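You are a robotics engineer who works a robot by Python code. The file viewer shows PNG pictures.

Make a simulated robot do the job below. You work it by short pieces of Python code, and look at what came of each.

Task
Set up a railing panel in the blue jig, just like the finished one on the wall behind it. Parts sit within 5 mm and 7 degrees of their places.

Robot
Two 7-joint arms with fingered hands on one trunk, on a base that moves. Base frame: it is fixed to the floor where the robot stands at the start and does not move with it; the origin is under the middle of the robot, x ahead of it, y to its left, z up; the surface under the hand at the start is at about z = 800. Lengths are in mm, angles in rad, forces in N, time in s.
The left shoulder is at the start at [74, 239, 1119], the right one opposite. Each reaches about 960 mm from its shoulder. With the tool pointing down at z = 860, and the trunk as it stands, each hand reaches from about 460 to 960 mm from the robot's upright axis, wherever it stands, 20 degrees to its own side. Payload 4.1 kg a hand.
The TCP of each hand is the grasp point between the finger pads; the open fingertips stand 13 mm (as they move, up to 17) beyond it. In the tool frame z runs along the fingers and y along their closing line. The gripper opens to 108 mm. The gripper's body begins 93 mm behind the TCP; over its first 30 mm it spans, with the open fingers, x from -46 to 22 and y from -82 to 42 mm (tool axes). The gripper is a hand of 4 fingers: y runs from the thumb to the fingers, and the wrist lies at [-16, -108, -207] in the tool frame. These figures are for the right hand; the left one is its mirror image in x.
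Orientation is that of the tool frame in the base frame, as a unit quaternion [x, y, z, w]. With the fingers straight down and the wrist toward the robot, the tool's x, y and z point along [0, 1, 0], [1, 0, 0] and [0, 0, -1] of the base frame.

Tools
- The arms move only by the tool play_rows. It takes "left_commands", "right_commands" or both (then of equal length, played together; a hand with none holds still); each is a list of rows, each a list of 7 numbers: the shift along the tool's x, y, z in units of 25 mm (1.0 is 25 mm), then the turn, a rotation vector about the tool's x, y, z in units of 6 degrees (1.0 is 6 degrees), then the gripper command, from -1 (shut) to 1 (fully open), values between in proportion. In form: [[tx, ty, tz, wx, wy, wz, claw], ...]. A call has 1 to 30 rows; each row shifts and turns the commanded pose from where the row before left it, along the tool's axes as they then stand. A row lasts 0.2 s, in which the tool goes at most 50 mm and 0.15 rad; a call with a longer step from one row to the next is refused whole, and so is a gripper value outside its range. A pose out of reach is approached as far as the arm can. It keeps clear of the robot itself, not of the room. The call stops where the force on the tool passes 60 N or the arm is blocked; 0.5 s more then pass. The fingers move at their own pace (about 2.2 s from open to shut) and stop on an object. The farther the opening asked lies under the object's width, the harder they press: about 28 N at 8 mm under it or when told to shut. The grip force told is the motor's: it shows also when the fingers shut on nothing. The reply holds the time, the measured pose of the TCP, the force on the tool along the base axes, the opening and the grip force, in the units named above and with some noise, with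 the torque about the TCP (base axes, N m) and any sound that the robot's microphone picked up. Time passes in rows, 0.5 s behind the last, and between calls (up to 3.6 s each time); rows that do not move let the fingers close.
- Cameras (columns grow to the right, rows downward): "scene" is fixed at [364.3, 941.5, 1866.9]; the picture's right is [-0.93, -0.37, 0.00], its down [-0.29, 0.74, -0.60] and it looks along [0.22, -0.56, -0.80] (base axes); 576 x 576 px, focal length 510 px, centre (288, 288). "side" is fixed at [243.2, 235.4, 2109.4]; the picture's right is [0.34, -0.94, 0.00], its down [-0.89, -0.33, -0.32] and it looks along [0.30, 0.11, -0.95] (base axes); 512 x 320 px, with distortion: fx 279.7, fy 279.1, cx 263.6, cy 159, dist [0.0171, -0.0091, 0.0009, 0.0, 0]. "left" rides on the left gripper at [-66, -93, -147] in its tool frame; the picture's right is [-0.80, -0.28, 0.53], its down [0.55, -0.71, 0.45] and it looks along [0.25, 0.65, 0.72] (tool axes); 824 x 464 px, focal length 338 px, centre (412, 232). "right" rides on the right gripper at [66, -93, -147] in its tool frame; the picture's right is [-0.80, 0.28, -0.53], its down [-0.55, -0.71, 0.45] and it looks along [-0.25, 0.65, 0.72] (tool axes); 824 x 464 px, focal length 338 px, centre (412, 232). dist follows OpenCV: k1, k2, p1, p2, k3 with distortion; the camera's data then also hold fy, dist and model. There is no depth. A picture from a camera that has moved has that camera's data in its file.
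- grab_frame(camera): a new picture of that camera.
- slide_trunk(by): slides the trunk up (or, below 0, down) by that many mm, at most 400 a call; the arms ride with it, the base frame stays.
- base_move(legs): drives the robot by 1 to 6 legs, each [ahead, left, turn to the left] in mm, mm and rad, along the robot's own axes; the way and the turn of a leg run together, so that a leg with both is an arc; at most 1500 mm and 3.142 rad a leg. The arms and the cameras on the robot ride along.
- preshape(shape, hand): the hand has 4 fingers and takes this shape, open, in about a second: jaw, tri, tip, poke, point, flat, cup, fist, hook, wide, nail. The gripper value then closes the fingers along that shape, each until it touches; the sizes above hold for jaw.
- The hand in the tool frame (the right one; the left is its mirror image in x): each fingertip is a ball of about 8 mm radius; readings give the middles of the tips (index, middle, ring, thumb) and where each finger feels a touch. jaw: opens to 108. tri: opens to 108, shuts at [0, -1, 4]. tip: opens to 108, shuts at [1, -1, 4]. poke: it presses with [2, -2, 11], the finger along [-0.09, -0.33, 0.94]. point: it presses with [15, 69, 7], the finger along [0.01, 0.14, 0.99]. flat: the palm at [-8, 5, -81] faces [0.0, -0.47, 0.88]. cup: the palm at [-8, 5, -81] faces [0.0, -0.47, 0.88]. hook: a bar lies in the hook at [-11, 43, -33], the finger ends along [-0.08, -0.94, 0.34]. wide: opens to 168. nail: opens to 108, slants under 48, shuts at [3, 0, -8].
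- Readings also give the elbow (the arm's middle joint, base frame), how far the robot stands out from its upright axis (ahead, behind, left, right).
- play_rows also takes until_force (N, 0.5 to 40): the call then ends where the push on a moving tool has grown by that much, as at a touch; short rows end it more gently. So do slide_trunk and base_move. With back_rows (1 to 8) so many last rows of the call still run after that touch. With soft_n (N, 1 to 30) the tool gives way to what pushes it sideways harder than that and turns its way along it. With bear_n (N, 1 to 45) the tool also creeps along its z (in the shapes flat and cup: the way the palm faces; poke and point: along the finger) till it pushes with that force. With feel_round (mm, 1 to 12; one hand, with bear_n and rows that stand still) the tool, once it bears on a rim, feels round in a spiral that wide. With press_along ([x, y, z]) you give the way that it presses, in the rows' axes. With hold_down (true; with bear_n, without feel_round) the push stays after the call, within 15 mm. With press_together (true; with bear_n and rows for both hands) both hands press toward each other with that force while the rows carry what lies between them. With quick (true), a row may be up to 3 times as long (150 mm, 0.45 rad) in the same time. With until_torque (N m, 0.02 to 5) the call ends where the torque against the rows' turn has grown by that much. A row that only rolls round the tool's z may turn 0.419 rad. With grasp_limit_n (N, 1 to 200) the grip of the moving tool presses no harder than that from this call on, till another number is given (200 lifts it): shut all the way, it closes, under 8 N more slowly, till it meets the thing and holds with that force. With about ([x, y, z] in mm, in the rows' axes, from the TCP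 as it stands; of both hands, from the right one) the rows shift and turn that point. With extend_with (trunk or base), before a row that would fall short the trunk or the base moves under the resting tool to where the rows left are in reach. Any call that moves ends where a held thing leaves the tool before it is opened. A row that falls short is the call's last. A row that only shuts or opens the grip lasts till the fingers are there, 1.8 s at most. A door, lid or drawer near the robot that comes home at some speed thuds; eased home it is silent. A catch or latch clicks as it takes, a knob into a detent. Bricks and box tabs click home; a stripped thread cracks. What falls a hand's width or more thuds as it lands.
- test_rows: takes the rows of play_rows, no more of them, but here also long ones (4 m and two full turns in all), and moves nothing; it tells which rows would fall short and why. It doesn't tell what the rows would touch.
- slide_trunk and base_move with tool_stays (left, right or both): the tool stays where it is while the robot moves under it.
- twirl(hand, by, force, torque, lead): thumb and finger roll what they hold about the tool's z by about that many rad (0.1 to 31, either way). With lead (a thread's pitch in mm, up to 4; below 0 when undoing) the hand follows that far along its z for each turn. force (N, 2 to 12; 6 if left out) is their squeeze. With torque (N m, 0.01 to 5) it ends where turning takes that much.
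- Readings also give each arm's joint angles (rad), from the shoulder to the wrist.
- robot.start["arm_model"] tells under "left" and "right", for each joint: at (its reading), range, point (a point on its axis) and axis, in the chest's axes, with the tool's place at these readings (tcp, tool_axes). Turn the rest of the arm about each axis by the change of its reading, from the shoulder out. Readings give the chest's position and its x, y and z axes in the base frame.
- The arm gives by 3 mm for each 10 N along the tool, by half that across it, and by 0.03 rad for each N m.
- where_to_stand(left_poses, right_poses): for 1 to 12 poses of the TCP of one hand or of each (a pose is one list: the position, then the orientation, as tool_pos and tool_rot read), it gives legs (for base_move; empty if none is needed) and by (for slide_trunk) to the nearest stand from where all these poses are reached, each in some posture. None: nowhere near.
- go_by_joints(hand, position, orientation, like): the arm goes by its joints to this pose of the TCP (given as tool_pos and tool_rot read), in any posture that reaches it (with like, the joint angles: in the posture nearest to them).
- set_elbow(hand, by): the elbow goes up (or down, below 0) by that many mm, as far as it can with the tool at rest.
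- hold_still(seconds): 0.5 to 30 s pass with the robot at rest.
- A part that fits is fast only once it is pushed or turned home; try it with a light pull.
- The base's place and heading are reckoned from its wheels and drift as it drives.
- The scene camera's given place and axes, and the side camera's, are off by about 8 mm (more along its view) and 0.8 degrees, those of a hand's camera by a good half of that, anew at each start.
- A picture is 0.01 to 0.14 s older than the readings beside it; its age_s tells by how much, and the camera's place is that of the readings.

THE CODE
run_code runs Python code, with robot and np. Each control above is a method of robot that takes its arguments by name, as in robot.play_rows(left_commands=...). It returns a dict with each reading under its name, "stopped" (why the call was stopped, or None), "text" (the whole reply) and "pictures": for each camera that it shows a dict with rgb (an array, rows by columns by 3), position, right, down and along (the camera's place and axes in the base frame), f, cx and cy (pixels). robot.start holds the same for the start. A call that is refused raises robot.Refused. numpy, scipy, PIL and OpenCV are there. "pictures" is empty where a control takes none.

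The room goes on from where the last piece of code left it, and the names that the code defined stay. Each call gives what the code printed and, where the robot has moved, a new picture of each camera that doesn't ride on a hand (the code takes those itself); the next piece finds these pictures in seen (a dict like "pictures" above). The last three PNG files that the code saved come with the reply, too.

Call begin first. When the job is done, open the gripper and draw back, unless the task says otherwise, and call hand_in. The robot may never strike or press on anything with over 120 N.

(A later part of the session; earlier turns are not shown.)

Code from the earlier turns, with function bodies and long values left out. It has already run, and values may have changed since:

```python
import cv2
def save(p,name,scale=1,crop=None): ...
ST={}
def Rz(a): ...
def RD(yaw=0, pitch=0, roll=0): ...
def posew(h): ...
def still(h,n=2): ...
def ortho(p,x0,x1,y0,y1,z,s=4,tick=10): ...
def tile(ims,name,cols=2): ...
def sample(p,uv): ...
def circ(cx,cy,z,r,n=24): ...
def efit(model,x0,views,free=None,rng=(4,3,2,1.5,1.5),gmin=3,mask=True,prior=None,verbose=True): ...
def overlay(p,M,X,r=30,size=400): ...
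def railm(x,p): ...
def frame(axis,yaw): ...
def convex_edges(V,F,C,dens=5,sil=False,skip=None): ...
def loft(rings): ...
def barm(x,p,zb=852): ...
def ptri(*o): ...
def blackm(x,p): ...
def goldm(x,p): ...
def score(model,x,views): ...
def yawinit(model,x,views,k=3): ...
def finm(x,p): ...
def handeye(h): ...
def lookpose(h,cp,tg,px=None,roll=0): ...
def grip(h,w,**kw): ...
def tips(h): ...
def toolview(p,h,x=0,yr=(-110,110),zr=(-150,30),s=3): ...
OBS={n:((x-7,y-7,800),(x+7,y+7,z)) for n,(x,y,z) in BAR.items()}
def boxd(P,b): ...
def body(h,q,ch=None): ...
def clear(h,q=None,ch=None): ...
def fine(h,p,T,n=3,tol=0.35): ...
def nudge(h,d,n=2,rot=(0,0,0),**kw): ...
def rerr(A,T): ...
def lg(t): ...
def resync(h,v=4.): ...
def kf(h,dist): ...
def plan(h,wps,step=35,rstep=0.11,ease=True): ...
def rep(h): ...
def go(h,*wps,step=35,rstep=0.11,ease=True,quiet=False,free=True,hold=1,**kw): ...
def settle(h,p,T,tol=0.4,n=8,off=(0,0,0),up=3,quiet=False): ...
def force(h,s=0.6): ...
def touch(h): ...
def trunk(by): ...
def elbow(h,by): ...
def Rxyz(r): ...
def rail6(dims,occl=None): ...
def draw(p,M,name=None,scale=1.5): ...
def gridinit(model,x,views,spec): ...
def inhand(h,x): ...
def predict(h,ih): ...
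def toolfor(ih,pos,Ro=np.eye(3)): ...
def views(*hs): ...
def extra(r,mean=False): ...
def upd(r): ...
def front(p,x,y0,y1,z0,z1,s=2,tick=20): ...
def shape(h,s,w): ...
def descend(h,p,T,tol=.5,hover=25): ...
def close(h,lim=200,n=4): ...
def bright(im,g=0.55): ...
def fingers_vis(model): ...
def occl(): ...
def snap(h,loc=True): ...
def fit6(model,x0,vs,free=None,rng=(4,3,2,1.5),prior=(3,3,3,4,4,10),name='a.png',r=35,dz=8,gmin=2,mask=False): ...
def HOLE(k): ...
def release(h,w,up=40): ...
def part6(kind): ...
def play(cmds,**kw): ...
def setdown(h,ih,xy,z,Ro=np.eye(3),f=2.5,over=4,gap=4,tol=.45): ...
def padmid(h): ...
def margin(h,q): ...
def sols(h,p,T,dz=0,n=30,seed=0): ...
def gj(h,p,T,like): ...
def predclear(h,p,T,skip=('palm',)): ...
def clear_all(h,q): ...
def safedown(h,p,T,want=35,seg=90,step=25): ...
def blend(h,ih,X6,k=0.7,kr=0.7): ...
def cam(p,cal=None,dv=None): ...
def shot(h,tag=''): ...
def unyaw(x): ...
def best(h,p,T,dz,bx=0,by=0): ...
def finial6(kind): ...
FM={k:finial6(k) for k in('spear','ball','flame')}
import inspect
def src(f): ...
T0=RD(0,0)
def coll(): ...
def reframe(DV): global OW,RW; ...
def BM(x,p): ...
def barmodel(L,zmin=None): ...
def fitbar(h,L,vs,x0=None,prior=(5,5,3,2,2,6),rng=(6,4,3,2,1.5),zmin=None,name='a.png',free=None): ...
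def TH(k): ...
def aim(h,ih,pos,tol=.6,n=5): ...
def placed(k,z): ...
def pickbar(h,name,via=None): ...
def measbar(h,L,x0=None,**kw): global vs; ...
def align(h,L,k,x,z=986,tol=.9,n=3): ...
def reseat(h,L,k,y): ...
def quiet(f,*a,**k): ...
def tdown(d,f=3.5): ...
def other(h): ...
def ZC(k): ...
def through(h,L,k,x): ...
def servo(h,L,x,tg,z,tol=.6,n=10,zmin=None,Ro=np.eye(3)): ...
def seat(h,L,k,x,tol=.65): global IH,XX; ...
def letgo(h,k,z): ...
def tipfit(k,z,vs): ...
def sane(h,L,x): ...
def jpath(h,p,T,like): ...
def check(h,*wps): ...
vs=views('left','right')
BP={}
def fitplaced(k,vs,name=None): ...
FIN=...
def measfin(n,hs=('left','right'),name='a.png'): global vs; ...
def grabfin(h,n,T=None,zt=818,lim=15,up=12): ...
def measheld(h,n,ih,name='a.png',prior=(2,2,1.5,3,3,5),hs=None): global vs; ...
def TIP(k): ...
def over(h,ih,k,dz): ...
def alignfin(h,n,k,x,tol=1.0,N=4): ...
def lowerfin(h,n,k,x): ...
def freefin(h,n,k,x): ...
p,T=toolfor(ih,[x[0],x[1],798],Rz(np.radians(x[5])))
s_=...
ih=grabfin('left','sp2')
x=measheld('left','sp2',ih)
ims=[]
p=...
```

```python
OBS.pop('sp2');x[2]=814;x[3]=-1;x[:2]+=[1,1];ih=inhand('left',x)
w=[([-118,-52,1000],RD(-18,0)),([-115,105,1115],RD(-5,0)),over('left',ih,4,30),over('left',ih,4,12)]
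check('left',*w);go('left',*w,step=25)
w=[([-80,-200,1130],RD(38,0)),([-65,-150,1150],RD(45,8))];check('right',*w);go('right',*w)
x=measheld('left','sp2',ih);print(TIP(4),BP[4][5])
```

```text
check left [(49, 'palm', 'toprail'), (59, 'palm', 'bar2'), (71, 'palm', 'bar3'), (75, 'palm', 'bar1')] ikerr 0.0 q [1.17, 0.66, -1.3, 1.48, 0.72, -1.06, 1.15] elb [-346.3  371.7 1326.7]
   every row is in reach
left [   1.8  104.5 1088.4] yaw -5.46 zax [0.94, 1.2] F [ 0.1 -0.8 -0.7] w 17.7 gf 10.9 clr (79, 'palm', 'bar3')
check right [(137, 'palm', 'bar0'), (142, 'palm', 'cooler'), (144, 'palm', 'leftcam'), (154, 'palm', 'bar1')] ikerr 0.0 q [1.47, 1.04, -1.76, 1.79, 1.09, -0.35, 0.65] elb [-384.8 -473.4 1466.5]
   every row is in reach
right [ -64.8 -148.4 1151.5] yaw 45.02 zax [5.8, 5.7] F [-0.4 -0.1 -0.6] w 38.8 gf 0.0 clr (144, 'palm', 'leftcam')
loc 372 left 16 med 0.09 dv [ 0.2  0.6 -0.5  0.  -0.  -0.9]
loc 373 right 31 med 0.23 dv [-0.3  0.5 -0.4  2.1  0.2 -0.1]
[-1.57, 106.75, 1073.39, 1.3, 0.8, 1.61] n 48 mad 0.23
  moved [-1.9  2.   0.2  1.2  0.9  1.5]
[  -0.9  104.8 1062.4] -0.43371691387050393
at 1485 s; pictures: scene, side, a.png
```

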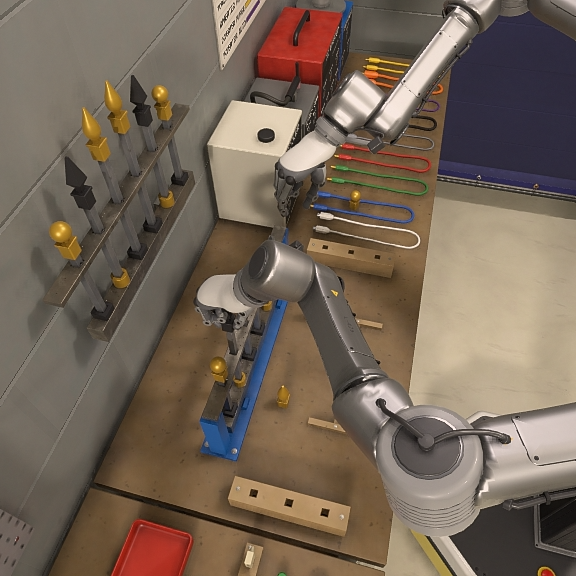

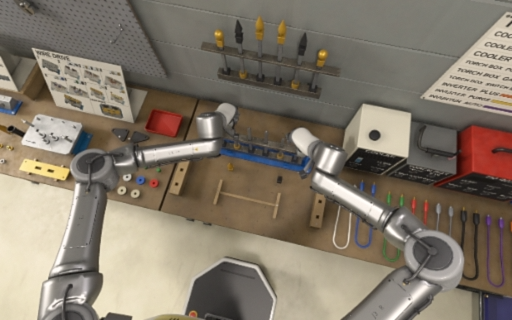

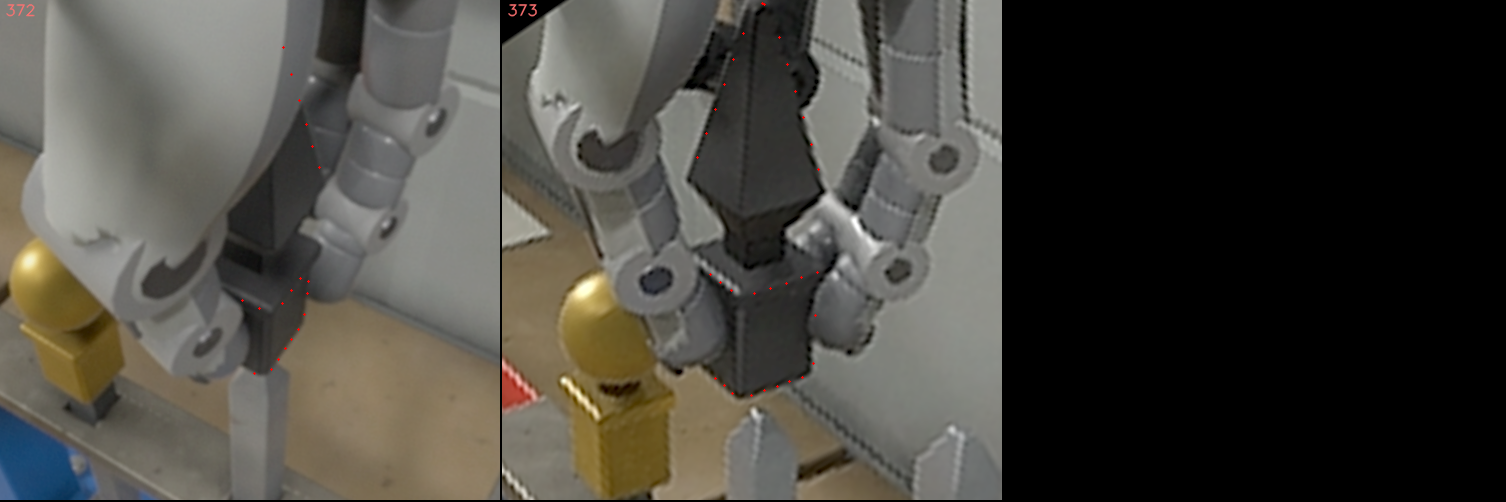

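```python
x,ok=alignfin('left','sp2',4,x)
if ok: x=lowerfin('left','sp2',4,x)
```

```text
loc 374 left 16 med 0.19 dv [ 0.8  0.6  0.2 -0.3 -1.1 -1.9]
loc 375 right 30 med 0.20 dv [-0.5  0.6 -0.   1.8  0.4 -0. ]
[-1.97, 103.56, 1067.29, -0.44, 0.6, 0.08] n 46 mad 0.22
  moved [-0.7 -0.9  0.6 -0.5  0.5  0.3]
  err [-1.  -1.2] [-0.4  0.6  0.5]
loc 376 left 14 med 0.16 dv [ 0.8  1.1  0.3 -1.1 -1.1 -0.2]
loc 377 right 30 med 0.18 dv [-0.4  0.5 -0.1  1.8  0.4  0. ]
[-0.96, 105.21, 1066.49, 0.48, 0.28, 0.87] n 53 mad 0.23
  moved [-0.1  0.1 -1.3  0.2  0.2  1.1]
  err [-0.   0.3] [0.5 0.3 1.3]
  >> stopped: the force on the tool changed by as much as was asked; the commanded pose is now the measured one
depth 23.762993776414532 [  -0.4  103.3 1038.7    0.5    0.3    0.9] F [-0.2 -0.2  0.2]
loc 378 left 14 med 0.23 dv [-0.1  0.6 -0.2 -0.2  0.2  0.4]
loc 379 right 31 med 0.30 dv [ 0.   0.5  0.2  2.4 -0.3  0.5]
[-0.6, 105.54, 1038.18, 1.71, -0.33, 1.49] n 46 mad 0.21
  moved [-0.1  2.1 -0.5  1.2 -0.6  0.6]
at 1495 s; pictures: scene, side, a.png
```

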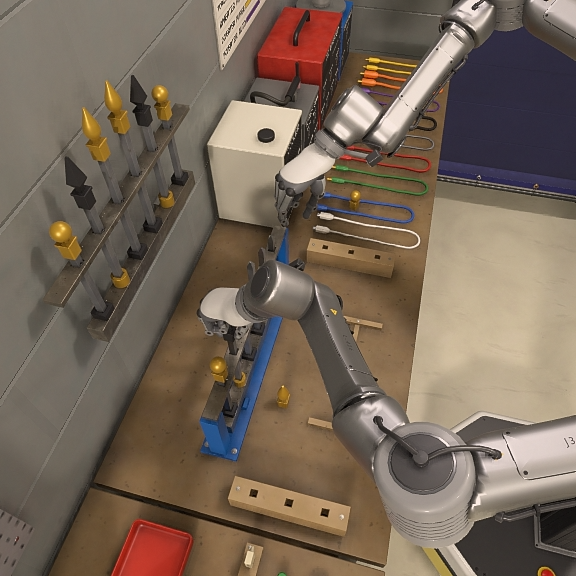

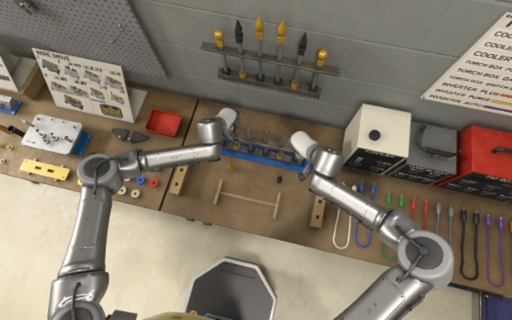

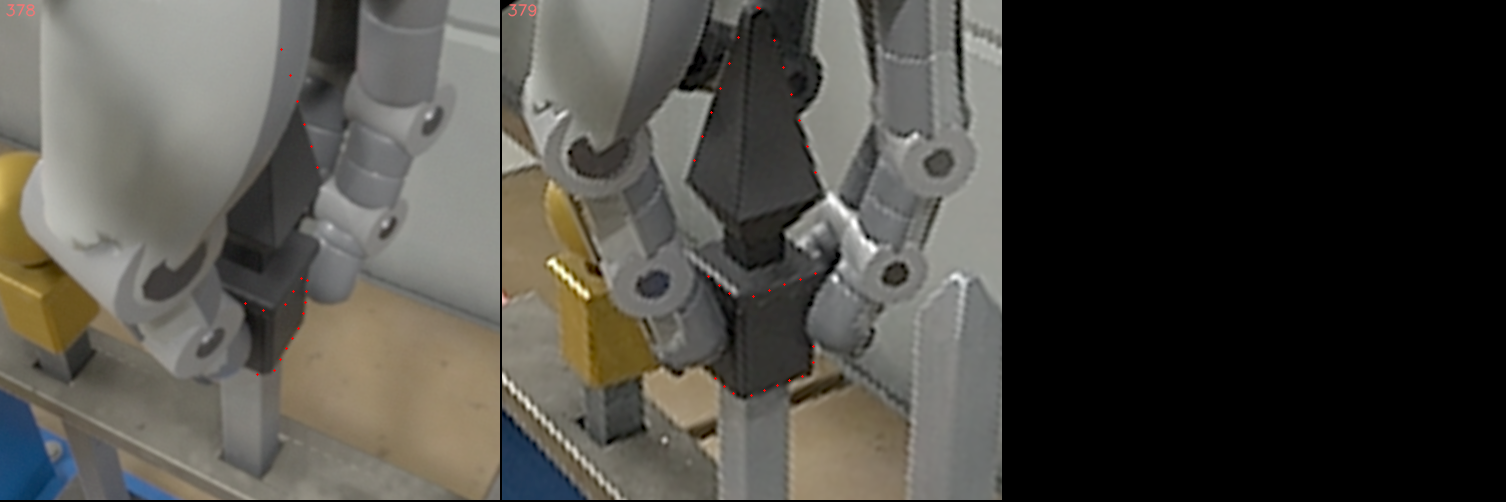

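```python
freefin('left','sp2',4,x)
w=[([-85,-190,1140],RD(38,0)),([-100,-150,1030],RD(35,0))];check('right',*w)
a,b,c=FIN['fl1'][1]
w2=[([-125,112,1160],T0),([-115,b,1050],RD(c,0)),([a,b,935],RD(c,0))];check('left',*w2,([a,b,817.5],RD(c,0)))
go('left',*w2[:2],quiet=True);safedown('left',*w2[2]);check('right',*w);go('right',*w)
f=measfin('fl1')
```

```text
trunk [-918.0, 22.0] None
left [   3.6  103.1 1155.2] yaw -7.74 zax [2.35, 0.52] F [ 0.3 -0.1 -0.2] w 46.4 gf 0.0 clr (131, 'palm', 'bar3')
check right [(75, 'palm', 'bar1'), (93, 'palm', 'bar0'), (181, 'palm', 'bar2')] ikerr 0.0 q [1.26, 0.93, -1.73, 1.76, 0.72, -0.53, 1.02] elb [-377.3 -462.5 1383.6]
   every row is in reach
check left [(-8, 'palm', 'fl1'), (39, 'palm', 'toprail'), (40, 'palm', 'bar4'), (49, 'palm', 'bar5')] ikerr 0.0 q [0.78, 0.48, -1.45, 1.23, 0.21, -0.84, 1.53] elb [-420.8  347.4 1171.4]
   every row is in reach
left [-99.4 111.7 936.6] yaw 0.31 zax [0.17, 0.15] F [ 0.2 -0.1  0.7] w 46.4 gf 0.0 clr (44, 'palm', 'bar4')
check right [(75, 'palm', 'bar1'), (93, 'palm', 'bar0'), (181, 'palm', 'bar2')] ikerr 0.0 q [1.27, 0.93, -1.74, 1.76, 0.73, -0.53, 1.02] elb [-377.3 -462.6 1383.5]
   every row is in reach
right [-101.5 -146.8 1030.3] yaw 34.74 zax [0.16, 0.04] F [-0.2 -0.1 -0.9] w 38.8 gf 0.2 clr (79, 'palm', 'bar1')
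loc 380 left 11 med 0.14 dv [ 0.7  0.9  0.4 -0.  -0.6 -0.5]
loc 381 right 24 med 0.39 dv [ 1.   1.4  0.5  2.3 -0.7 -0.5]
[-101.11, 110.18, 802.2, 0.0, 0.0, -0.53] n 82 mad 0.39
at 1509 s; pictures: scene, side, a.png
```

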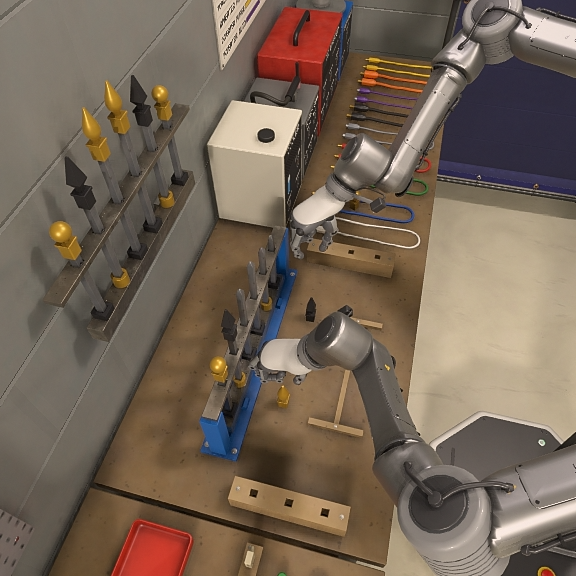

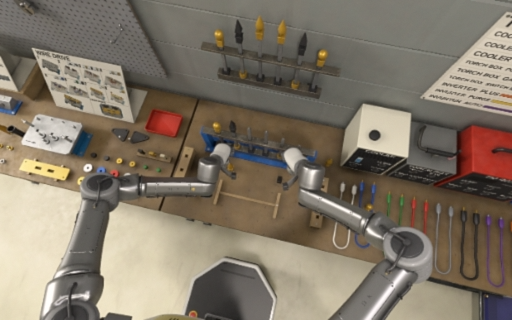

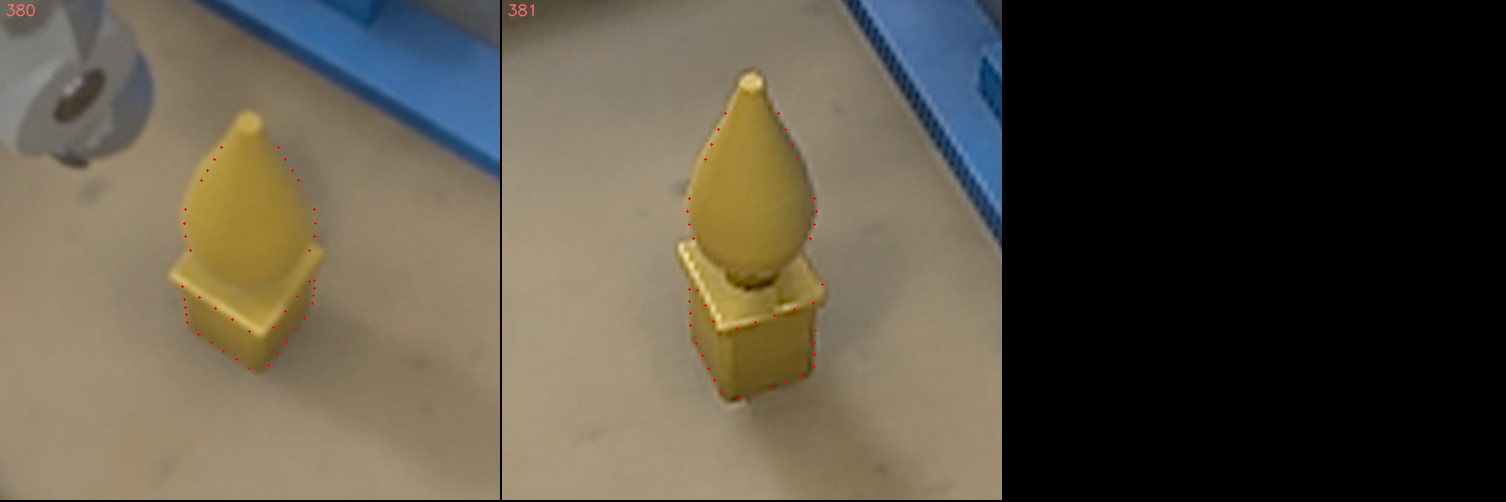

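```python
ih=grabfin('left','fl1',bias=.3);still('left',5);print(ST['left_touch'],ST['left_fingertips'],ST['left_finger_force'])
x=measheld('left','fl1',ih)
```

```text
settle n 5 e [-0.28, 0.17, -0.8] left [-101.9  109.5  817.2] yaw -0.26 zax [-0.07, 0.25] F [-0.  -0.4  0.3] w 46.4 gf 0.0 clr (-5, 'palm', 'fl1')
left [-102.   109.6  817.4] yaw -0.26 zax [0.01, 0.16] F [-0.5 -0.3  0.9] w 15.8 gf 10.1 clr (-5, 'palm', 'fl1')
  tips [[-8.9, 14.6, 3.5], [8.6, 13.4, 4.5], [27.4, -5.0, -70.5], [1.0, -19.0, 3.1]] touch [[-6.7, 9.1, 3.9], [9.3, 8.3, 4.2], None, [1.0, -13.1, 2.9]]
F [-0.3  0.1 -0.6] [[-7.1, 9.1, 4.6], [8.7, 7.5, 4.3], None, [1.3, -13.6, 2.5]]
[[-7.1, 9.6, 4.0], [9.2, 7.6, 3.8], None, [1.2, -13.3, 2.7]] [[-8.9, 14.6, 3.5], [9.6, 13.8, 4.1], [27.4, -5.0, -70.5], [1.5, -19.4, 4.0]] 10.9
loc 382 left 7 med 0.28 dv [ 0.3 -0.2  0.3 -0.  -0.1 -0.8]
loc 383 right 22 med 0.37 dv [ 1.1  1.3 -0.3  2.4 -1.2 -1.1]
[-104.74, 108.83, 814.84, -1.97, 0.84, 3.15] n 57 mad 0.23
  moved [-2.2  0.3  0.7 -1.6  0.9  4.2]
at 1527 s; pictures: scene, side, a.png
```

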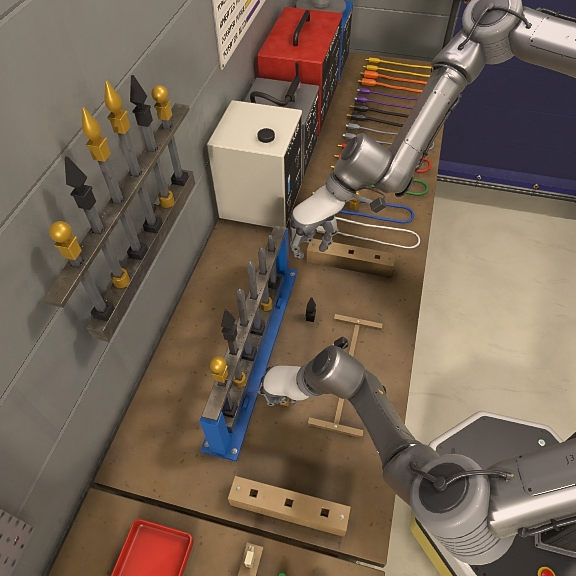

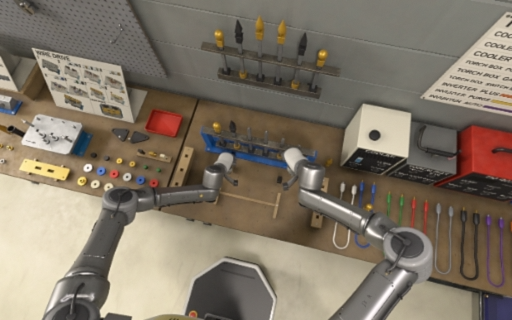

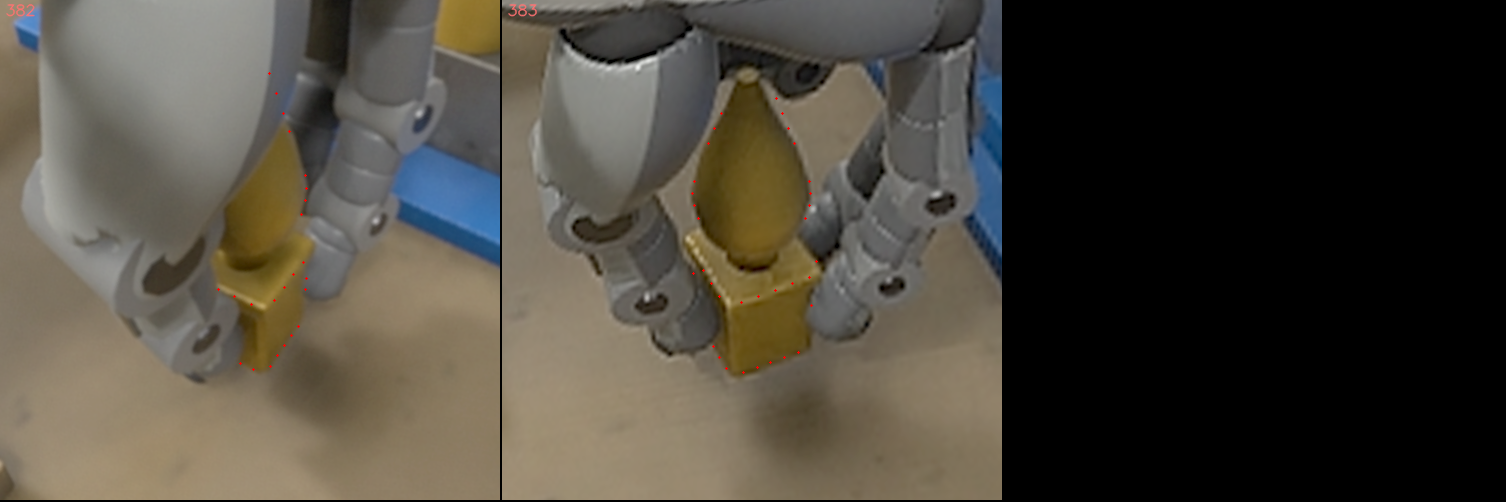

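```python
OBS.pop('fl1');ih=blend('left',ih,x,.7,.8)
w=[([-85,-215,1120],RD(36,0)),([-60,-215,1165],RD(42,5))];check('right',*w);go('right',*w)
w=[([-120,110,1000],T0),([-125,35,1150],RD(-3,0)),over('left',ih,3,30),over('left',ih,3,12)]
check('left',*w);go('left',*w,step=25)
x=measheld('left','fl1',ih,name='b.png');print(TIP(3),BP[3][5])
x,ok=alignfin('left','fl1',3,x)
if ok: x=lowerfin('left','fl1',3,x)
```

```text
check right [(101, 'palm', 'bar1'), (115, 'palm', 'bar0'), (178, 'palm', 'cooler'), (191, 'palm', 'model')] ikerr 0.0 q [1.59, 1.12, -1.87, 1.78, 1.38, -0.34, 0.43] elb [-402.2 -486.1 1504.3]
   every row is in reach
right [ -61.  -215.9 1166.2] yaw 42.16 zax [4.03, 3.59] F [-0.3  0.2 -0.5] w 38.8 gf 0.1 clr (185, 'palm', 'cooler')
check left [(44, 'palm', 'toprail'), (46, 'palm', 'bar4'), (62, 'palm', 'bar5'), (79, 'palm', 'bar3')] ikerr 0.0 q [1.27, 0.54, -1.32, 1.44, 0.77, -1.17, 1.26] elb [-323.8  319.4 1345.8]
   every row is in reach
left [   0.5   34.  1126.1] yaw -2.45 zax [0.01, 0.16] F [ 0.   0.2 -1.2] w 15.9 gf 11.4 clr (65, 'palm', 'bar4')
loc 384 left 20 med 0.10 dv [ 0.6  0.5 -0.3  0.2 -0.5 -0.6]
loc 385 right 41 med 0.20 dv [ 0.3  0.2 -0.9  0.2 -1.1 -0.6]
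[-1.91, 35.32, 1108.16, -1.66, 1.58, 3.1] n 51 mad 0.20
  moved [-1.3  1.2 -3.3 -1.7  1.6  2.5]
[  -0.8   34.9 1097.2] 0.9012556560456424
loc 386 left 19 med 0.09 dv [-0.6 -0.5  0.4 -1.2  0.1 -1.1]
loc 387 right 42 med 0.19 dv [ 0.1  0.2 -0.7  0.2 -1.  -0.5]
[-2.46, 34.4, 1102.82, 0.28, 0.59, 0.81] n 51 mad 0.21
  moved [-0.8  0.   1.4  0.2  0.5  0.4]
  err [-1.6 -0.5] [ 0.3  0.6 -0.1]
loc 388 left 19 med 0.19 dv [-0.1  0.6 -0.4 -0.5  0.4  0.8]
loc 389 right 38 med 0.19 dv [ 0.2  0.2 -0.6  0.1 -0.8 -0.5]
[-2.27, 35.41, 1101.88, 1.04, 0.25, -0.93] n 55 mad 0.23
  moved [-0.9  0.1  0.5  0.9  0.5 -1.2]
  err [-1.4  0.4] [ 1.   0.2 -1.8]
loc 390 left 19 med 0.13 dv [ 0.5 -0.  -0.1  0.3 -0.7  0.3]
loc 391 right 41 med 0.21 dv [ 0.1  0.2 -0.7  0.2 -1.  -0.7]
[-0.75, 34.46, 1100.48, -0.97, -0.57, 0.93] n 53 mad 0.19
  moved [ 0.4 -1.2 -0.9 -0.9 -0.7  0.2]
  err [-0.  -0.3] [-1.  -0.6  0. ]
  >> stopped: the force on the tool changed by as much as was asked; the commanded pose is now the measured one
depth 26.345785301447222 [   1.1   31.8 1070.9   -1.    -0.6    0.9] F [-0.3  0.   0.9]
loc 392 left 16 med 0.16 dv [-0.5 -0.3  0.1 -0.5  0.2 -0.6]
loc 393 right 34 med 0.23 dv [-0.   0.7  0.   1.7  0.   1.5]
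[-0.21, 34.24, 1072.39, -0.7, -0.97, 3.11] n 51 mad 0.22
  moved [ 0.7  0.6  1.2  0.3 -0.4  2.2]
at 1552 s; pictures: scene, side, b.png, a.png
```

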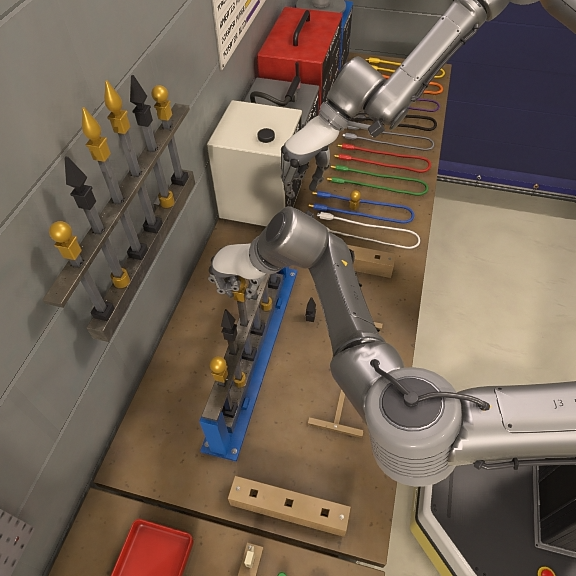

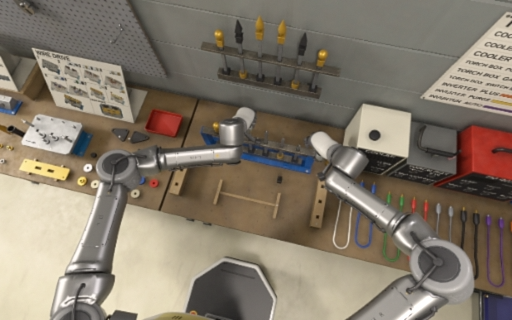

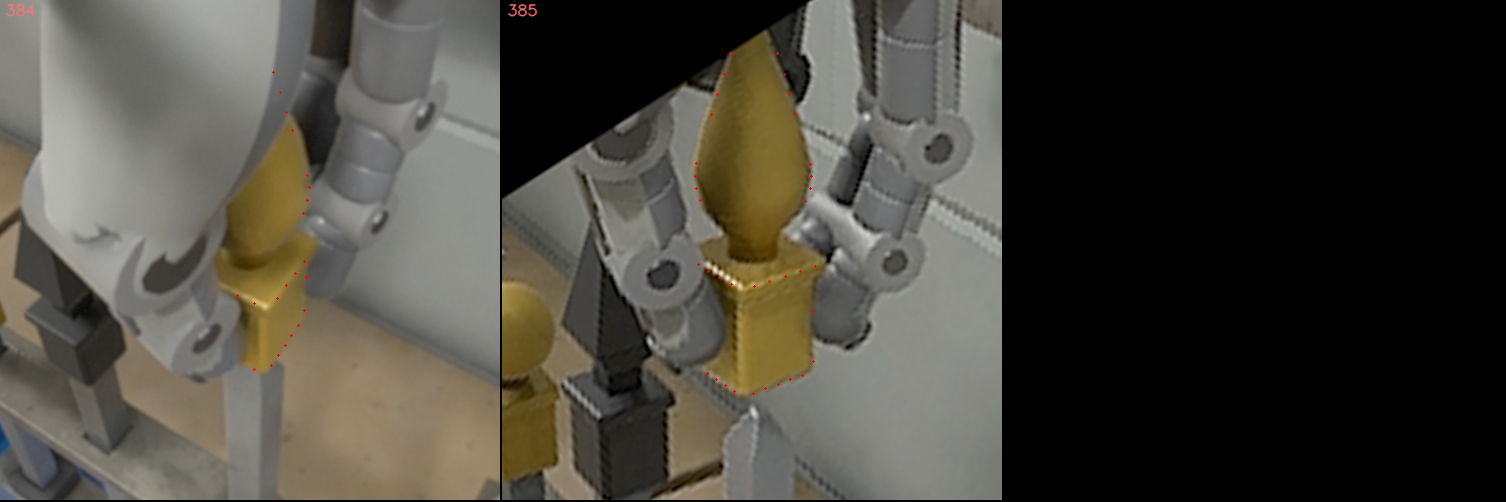

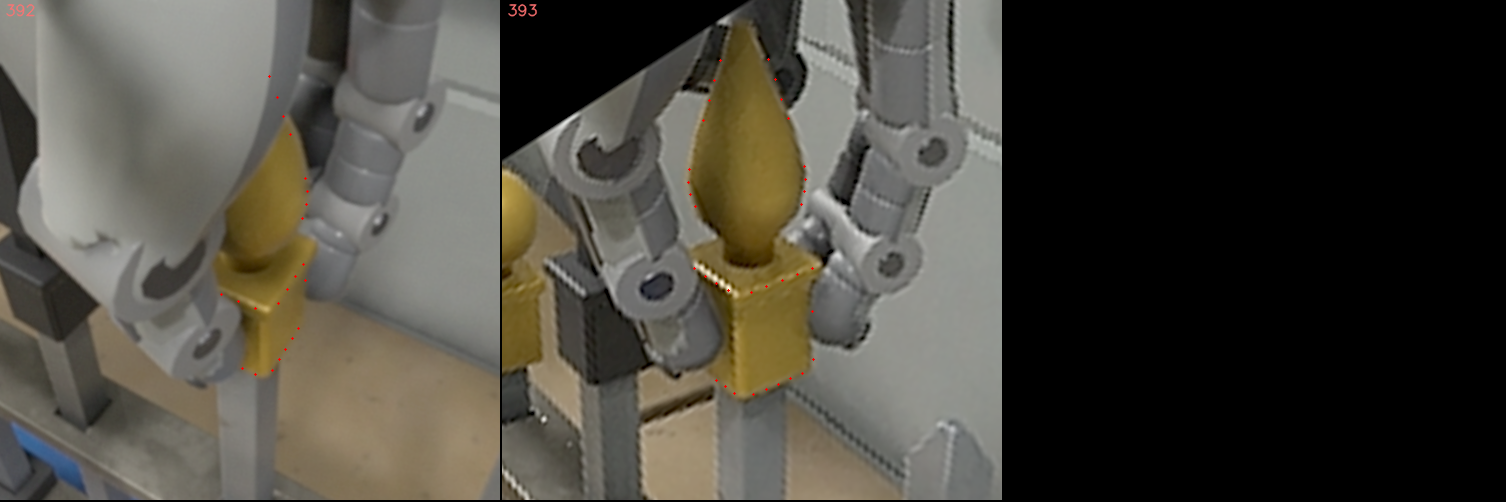

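```python
freefin('left','fl1',3,x)
w=[([-130,60,1200],RD(-10,0)),([-130,60,1130],RD(-35,0))];check('left',*w);go('left',*w)
shape('right','tri',44)
a,b,c=FIN['ball2'][1]
w=[([-100,-330,1150],RD(10,0)),([a,b+40,1080],RD(c,0)),([a,b,925],RD(c,0))];check('right',*w,([a,b,817.5],RD(c,0)))
```

```text
trunk [-918.0, 22.0] None
left [   1.2   32.2 1190.5] yaw -3.85 zax [2.67, 0.73] F [-0.2 -0.1 -0.1] w 45.5 gf 0.1 clr (123, 'palm', 'bar4')
check left [(87, 'palm', 'bar3'), (111, 'palm', 'bar4')] ikerr 0.0 q [1.22, 0.88, -1.37, 1.97, 0.85, -0.95, 0.94] elb [-369.4  436.3 1370.3]
   every row is in reach
left [-129.8   59.1 1130.5] yaw -34.74 zax [-0.09, 0.21] F [ 0.6 -0.5 -0.2] w 45.5 gf 0.0 clr (91, 'palm', 'bar3')
check right [(9, 'palm', 'ball2'), (73, 'wrist', 'ball2'), (115, 'palm', 'cooler'), (180, 'wrist', 'cooler')] ikerr 0.0 q [0.63, 1.01, -1.44, 1.15, 0.31, -0.51, 1.76] elb [-509.5 -532.  1237.3]
   every row is in reach
at 1565 s; pictures: scene, side
```

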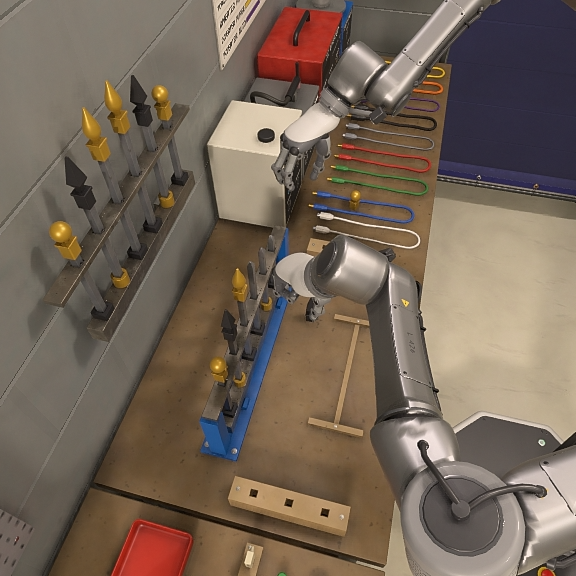

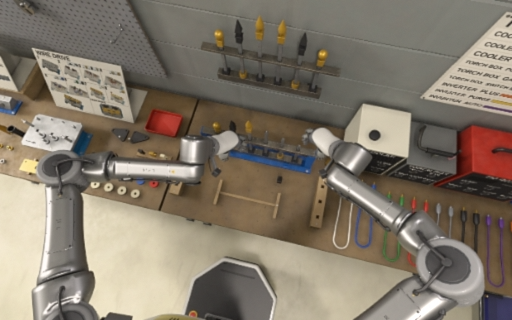

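```python
go('right',*w[:2],quiet=True);safedown('right',*w[2]);print(ST['right_joint angles'])
wl=[([-140,-120,1100],RD(-55,5)),([-130,-220,1030],RD(-62,10))];check('left',*wl);go('left',*wl)
f=measfin('ball2',name='b.png')
tile([ortho(p,-210,-75,-610,-475,806,4) for p in vs],'a.png',2);save(vs[1],'c.png')
```

```text
right [-142.9 -542.4  923.5] yaw -27.78 zax [0.05, -0.1] F [ 0.  -0.7  0.3] w 43.8 gf 0.1 clr (109, 'palm', 'ball2')
[0.925, 1.241, -1.787, 1.473, 0.353, -0.564, 1.955]
check left [(85, 'palm', 'bar3'), (117, 'palm', 'bar1'), (119, 'palm', 'bar0'), (122, 'palm', 'bar4')] ikerr 0.0 q [1.19, 0.22, -1.44, 1.34, 0.83, -0.57, 0.54] elb [-335.7  212.9 1279.2]
   every row is in reach
left [-130.1 -220.8 1028.7] yaw -61.90 zax [4.68, -8.75] F [0.1 0.1 0.3] w 45.5 gf 0.1 clr (120, 'palm', 'bar1')
loc 394 left 10 med 0.20 dv [ 0.9 -0.   0.4  0.  -0.8 -0.2]
localize: few 3
[-142.61, -540.2, 802.2, 0.0, 0.0, -28.68] n 78 mad 0.28
at 1576 s; pictures: scene, side, b.png, a.png, c.png
```

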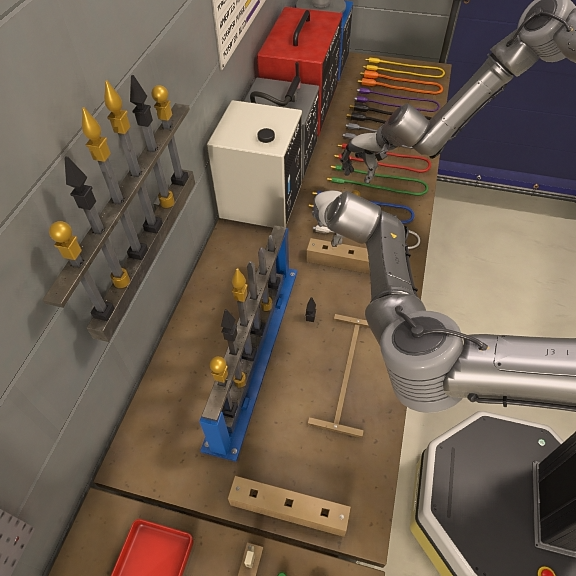

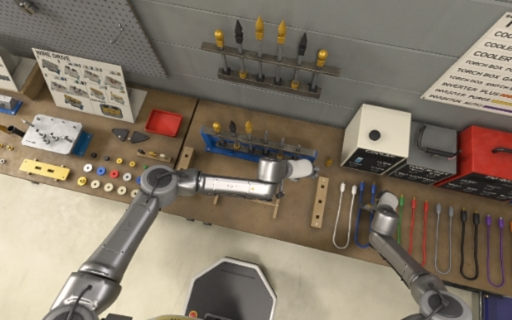

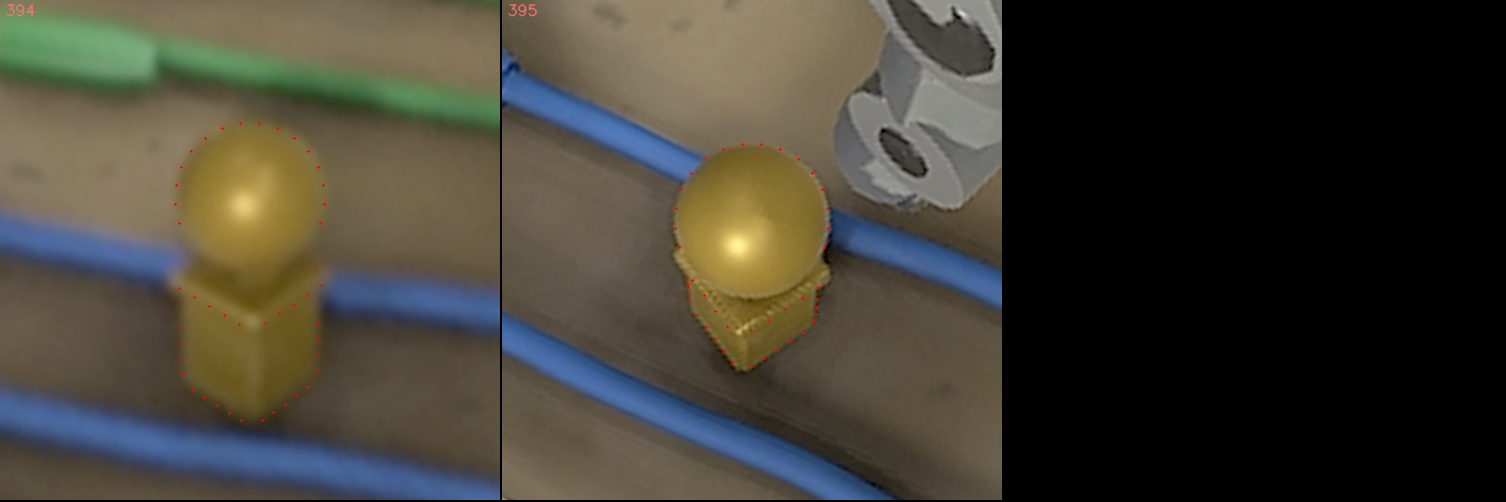

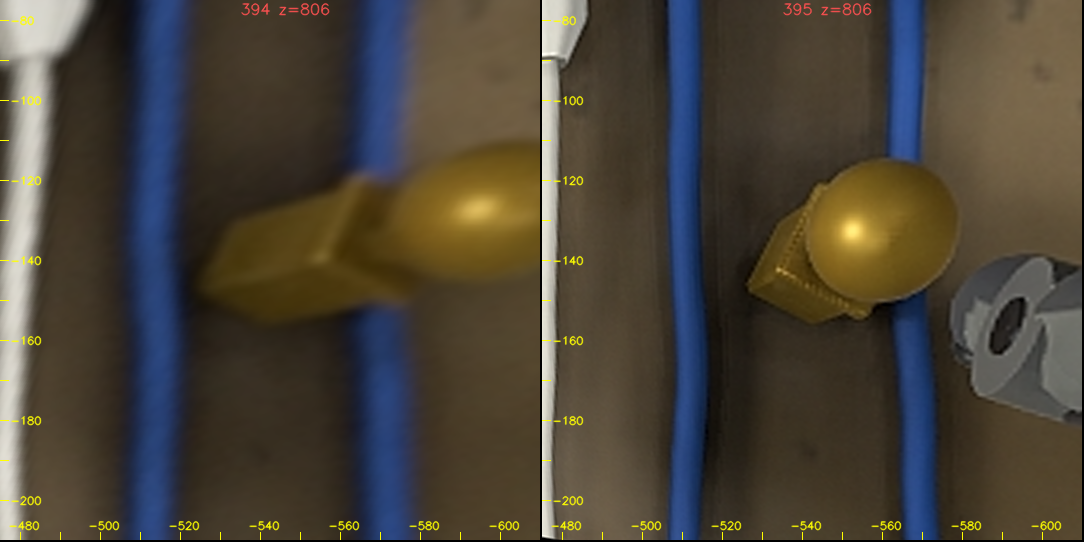

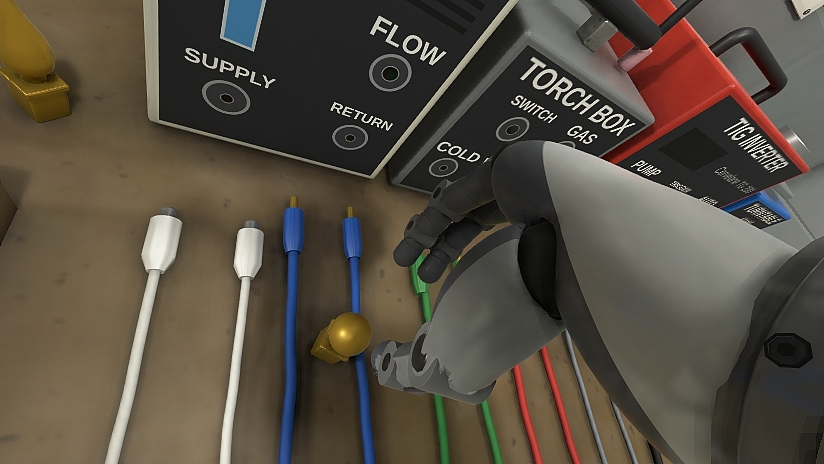

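```python
f1=fit6(FM['ball'],f,[vs[1]],free=[0,1,5],rng=(2,1.5),name=None)
f2=fit6(FM['ball'],f,[vs[0]],free=[0,1,5],rng=(2,1.5),name=None)
h='right';a,b,c=f1[0],f1[1],f1[5];T=RD(c,0);print(ST['right_fingertips'])
p=np.array([a,b,820.5])
settle(h,[a,b,890],T,tol=.9,n=3)
v=snap(h,False);v['dv']=np.zeros(6);f1=fit6(FM['ball'],f1,[v],free=[0,1,5],rng=(3,2,1.5),name='a.png',r=50,dz=35)
a,b,c=f1[0],f1[1],f1[5];T=RD(c,0);p=np.array([a,b,820.5])
r=go(h,(p+[0,0,11],T),step=5,ease=False,until_force=3)
if not r['stopped']:
    grip(h,31);print(ST['right_fingertips'],ST.get('right_touch'))
    r=go(h,(p+[0,0,2],T),step=2,ease=False,until_force=2.5)
if not r['stopped']:
    settle(h,p,T,tol=.55,n=6,up=1.5);print(ST.get('right_touch'))
    close(h,11);resync(h,.5);p0,T1=posew(h);ih=inhand(h,np.r_[a,b,802.2,0,0,c])
    go(h,(p0+[0,0,14],T),step=3,quiet=True);still(h,5);print('F',force(h)[0],ST[h+'_touch'],ST['right_fingertips'])
    FIN['ball2']=('ball',[a,b,c]);x=measheld(h,'ball2',ih,name='b.png')
```

```text
[-142.6, -540.1, 802.2, 0.0, 0.0, -28.55] n 42 mad 0.21
[-142.55, -541.43, 802.2, 0.0, 0.0, -25.76] n 35 mad 0.19
[[9.1, 29.9, 4.3], [-10.1, 29.6, 4.1], [-27.5, -7.4, -60.5], [-2.0, -29.4, 2.9]]
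settle n 3 e [-1.65, -0.7, -0.3] right [-144.2 -540.8  889.7] yaw -28.51 zax [0.21, -0.15] F [ 0.3 -0.   0.8] w 43.8 gf 0.1 clr (77, 'palm', 'ball2')
[-143.36, -541.16, 802.2, 0.0, 0.0, -28.25] n 38 mad 0.39
right [-143.9 -541.1  831.7] yaw -28.35 zax [-0.1, -0.05] F [-0.1  0.  -0.2] w 43.8 gf 0.1 clr (23, 'palm', 'ball2')
[[9.1, 22.3, 3.9], [-8.9, 23.2, 3.5], [-27.5, -7.4, -60.5], [-1.5, -23.8, 3.2]] None
right [-143.6 -541.4  821.1] yaw -28.35 zax [-0.15, 0.05] F [ 0.3 -0.5  0.2] w 31.9 gf 0.1 clr (15, 'palm', 'ball2')
settle n 2 e [-0.07, -0.44, 1.5] right [-143.4 -541.6  822. ] yaw -28.35 zax [-0.15, 0.05] F [-0.6 -0.2  0.2] w 31.9 gf 0.1 clr (14, 'palm', 'ball2')
None
right [-143.4 -541.7  822.2] yaw -28.35 zax [-0.1, -0.05] F [0.1 0.1 0.8] w 17.1 gf 8.1 clr (14, 'palm', 'ball2')
  tips [[9.4, 14.8, 3.7], [-9.9, 14.1, 2.7], [-27.1, -5.0, -71.7], [-0.6, -17.4, 3.5]] touch [[5.9, 9.3, 3.1], [-9.8, 8.0, 3.2], None, [-1.1, -11.9, 3.2]]
F [ 0.1  0.1 -0.8] [[8.2, 9.0, 3.4], [-7.9, 9.8, 3.6], None, [-1.1, -11.4, 3.0]] [[9.4, 14.8, 3.7], [-9.0, 14.1, 3.9], [-27.1, -5.0, -71.7], [0.1, -17.8, 3.0]]
localize: few 3
loc 398 left 11 med 0.28 dv [ 0.9 -0.   0.4 -0.2 -1.1  0.1]
[-145.72, -540.41, 814.74, -0.92, 0.89, -27.56] n 38 mad 0.18
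  moved [-2.6  0.8  1.2 -0.9  0.9  0.7]
at 1593 s; pictures: scene, side, a.png, b.png
```

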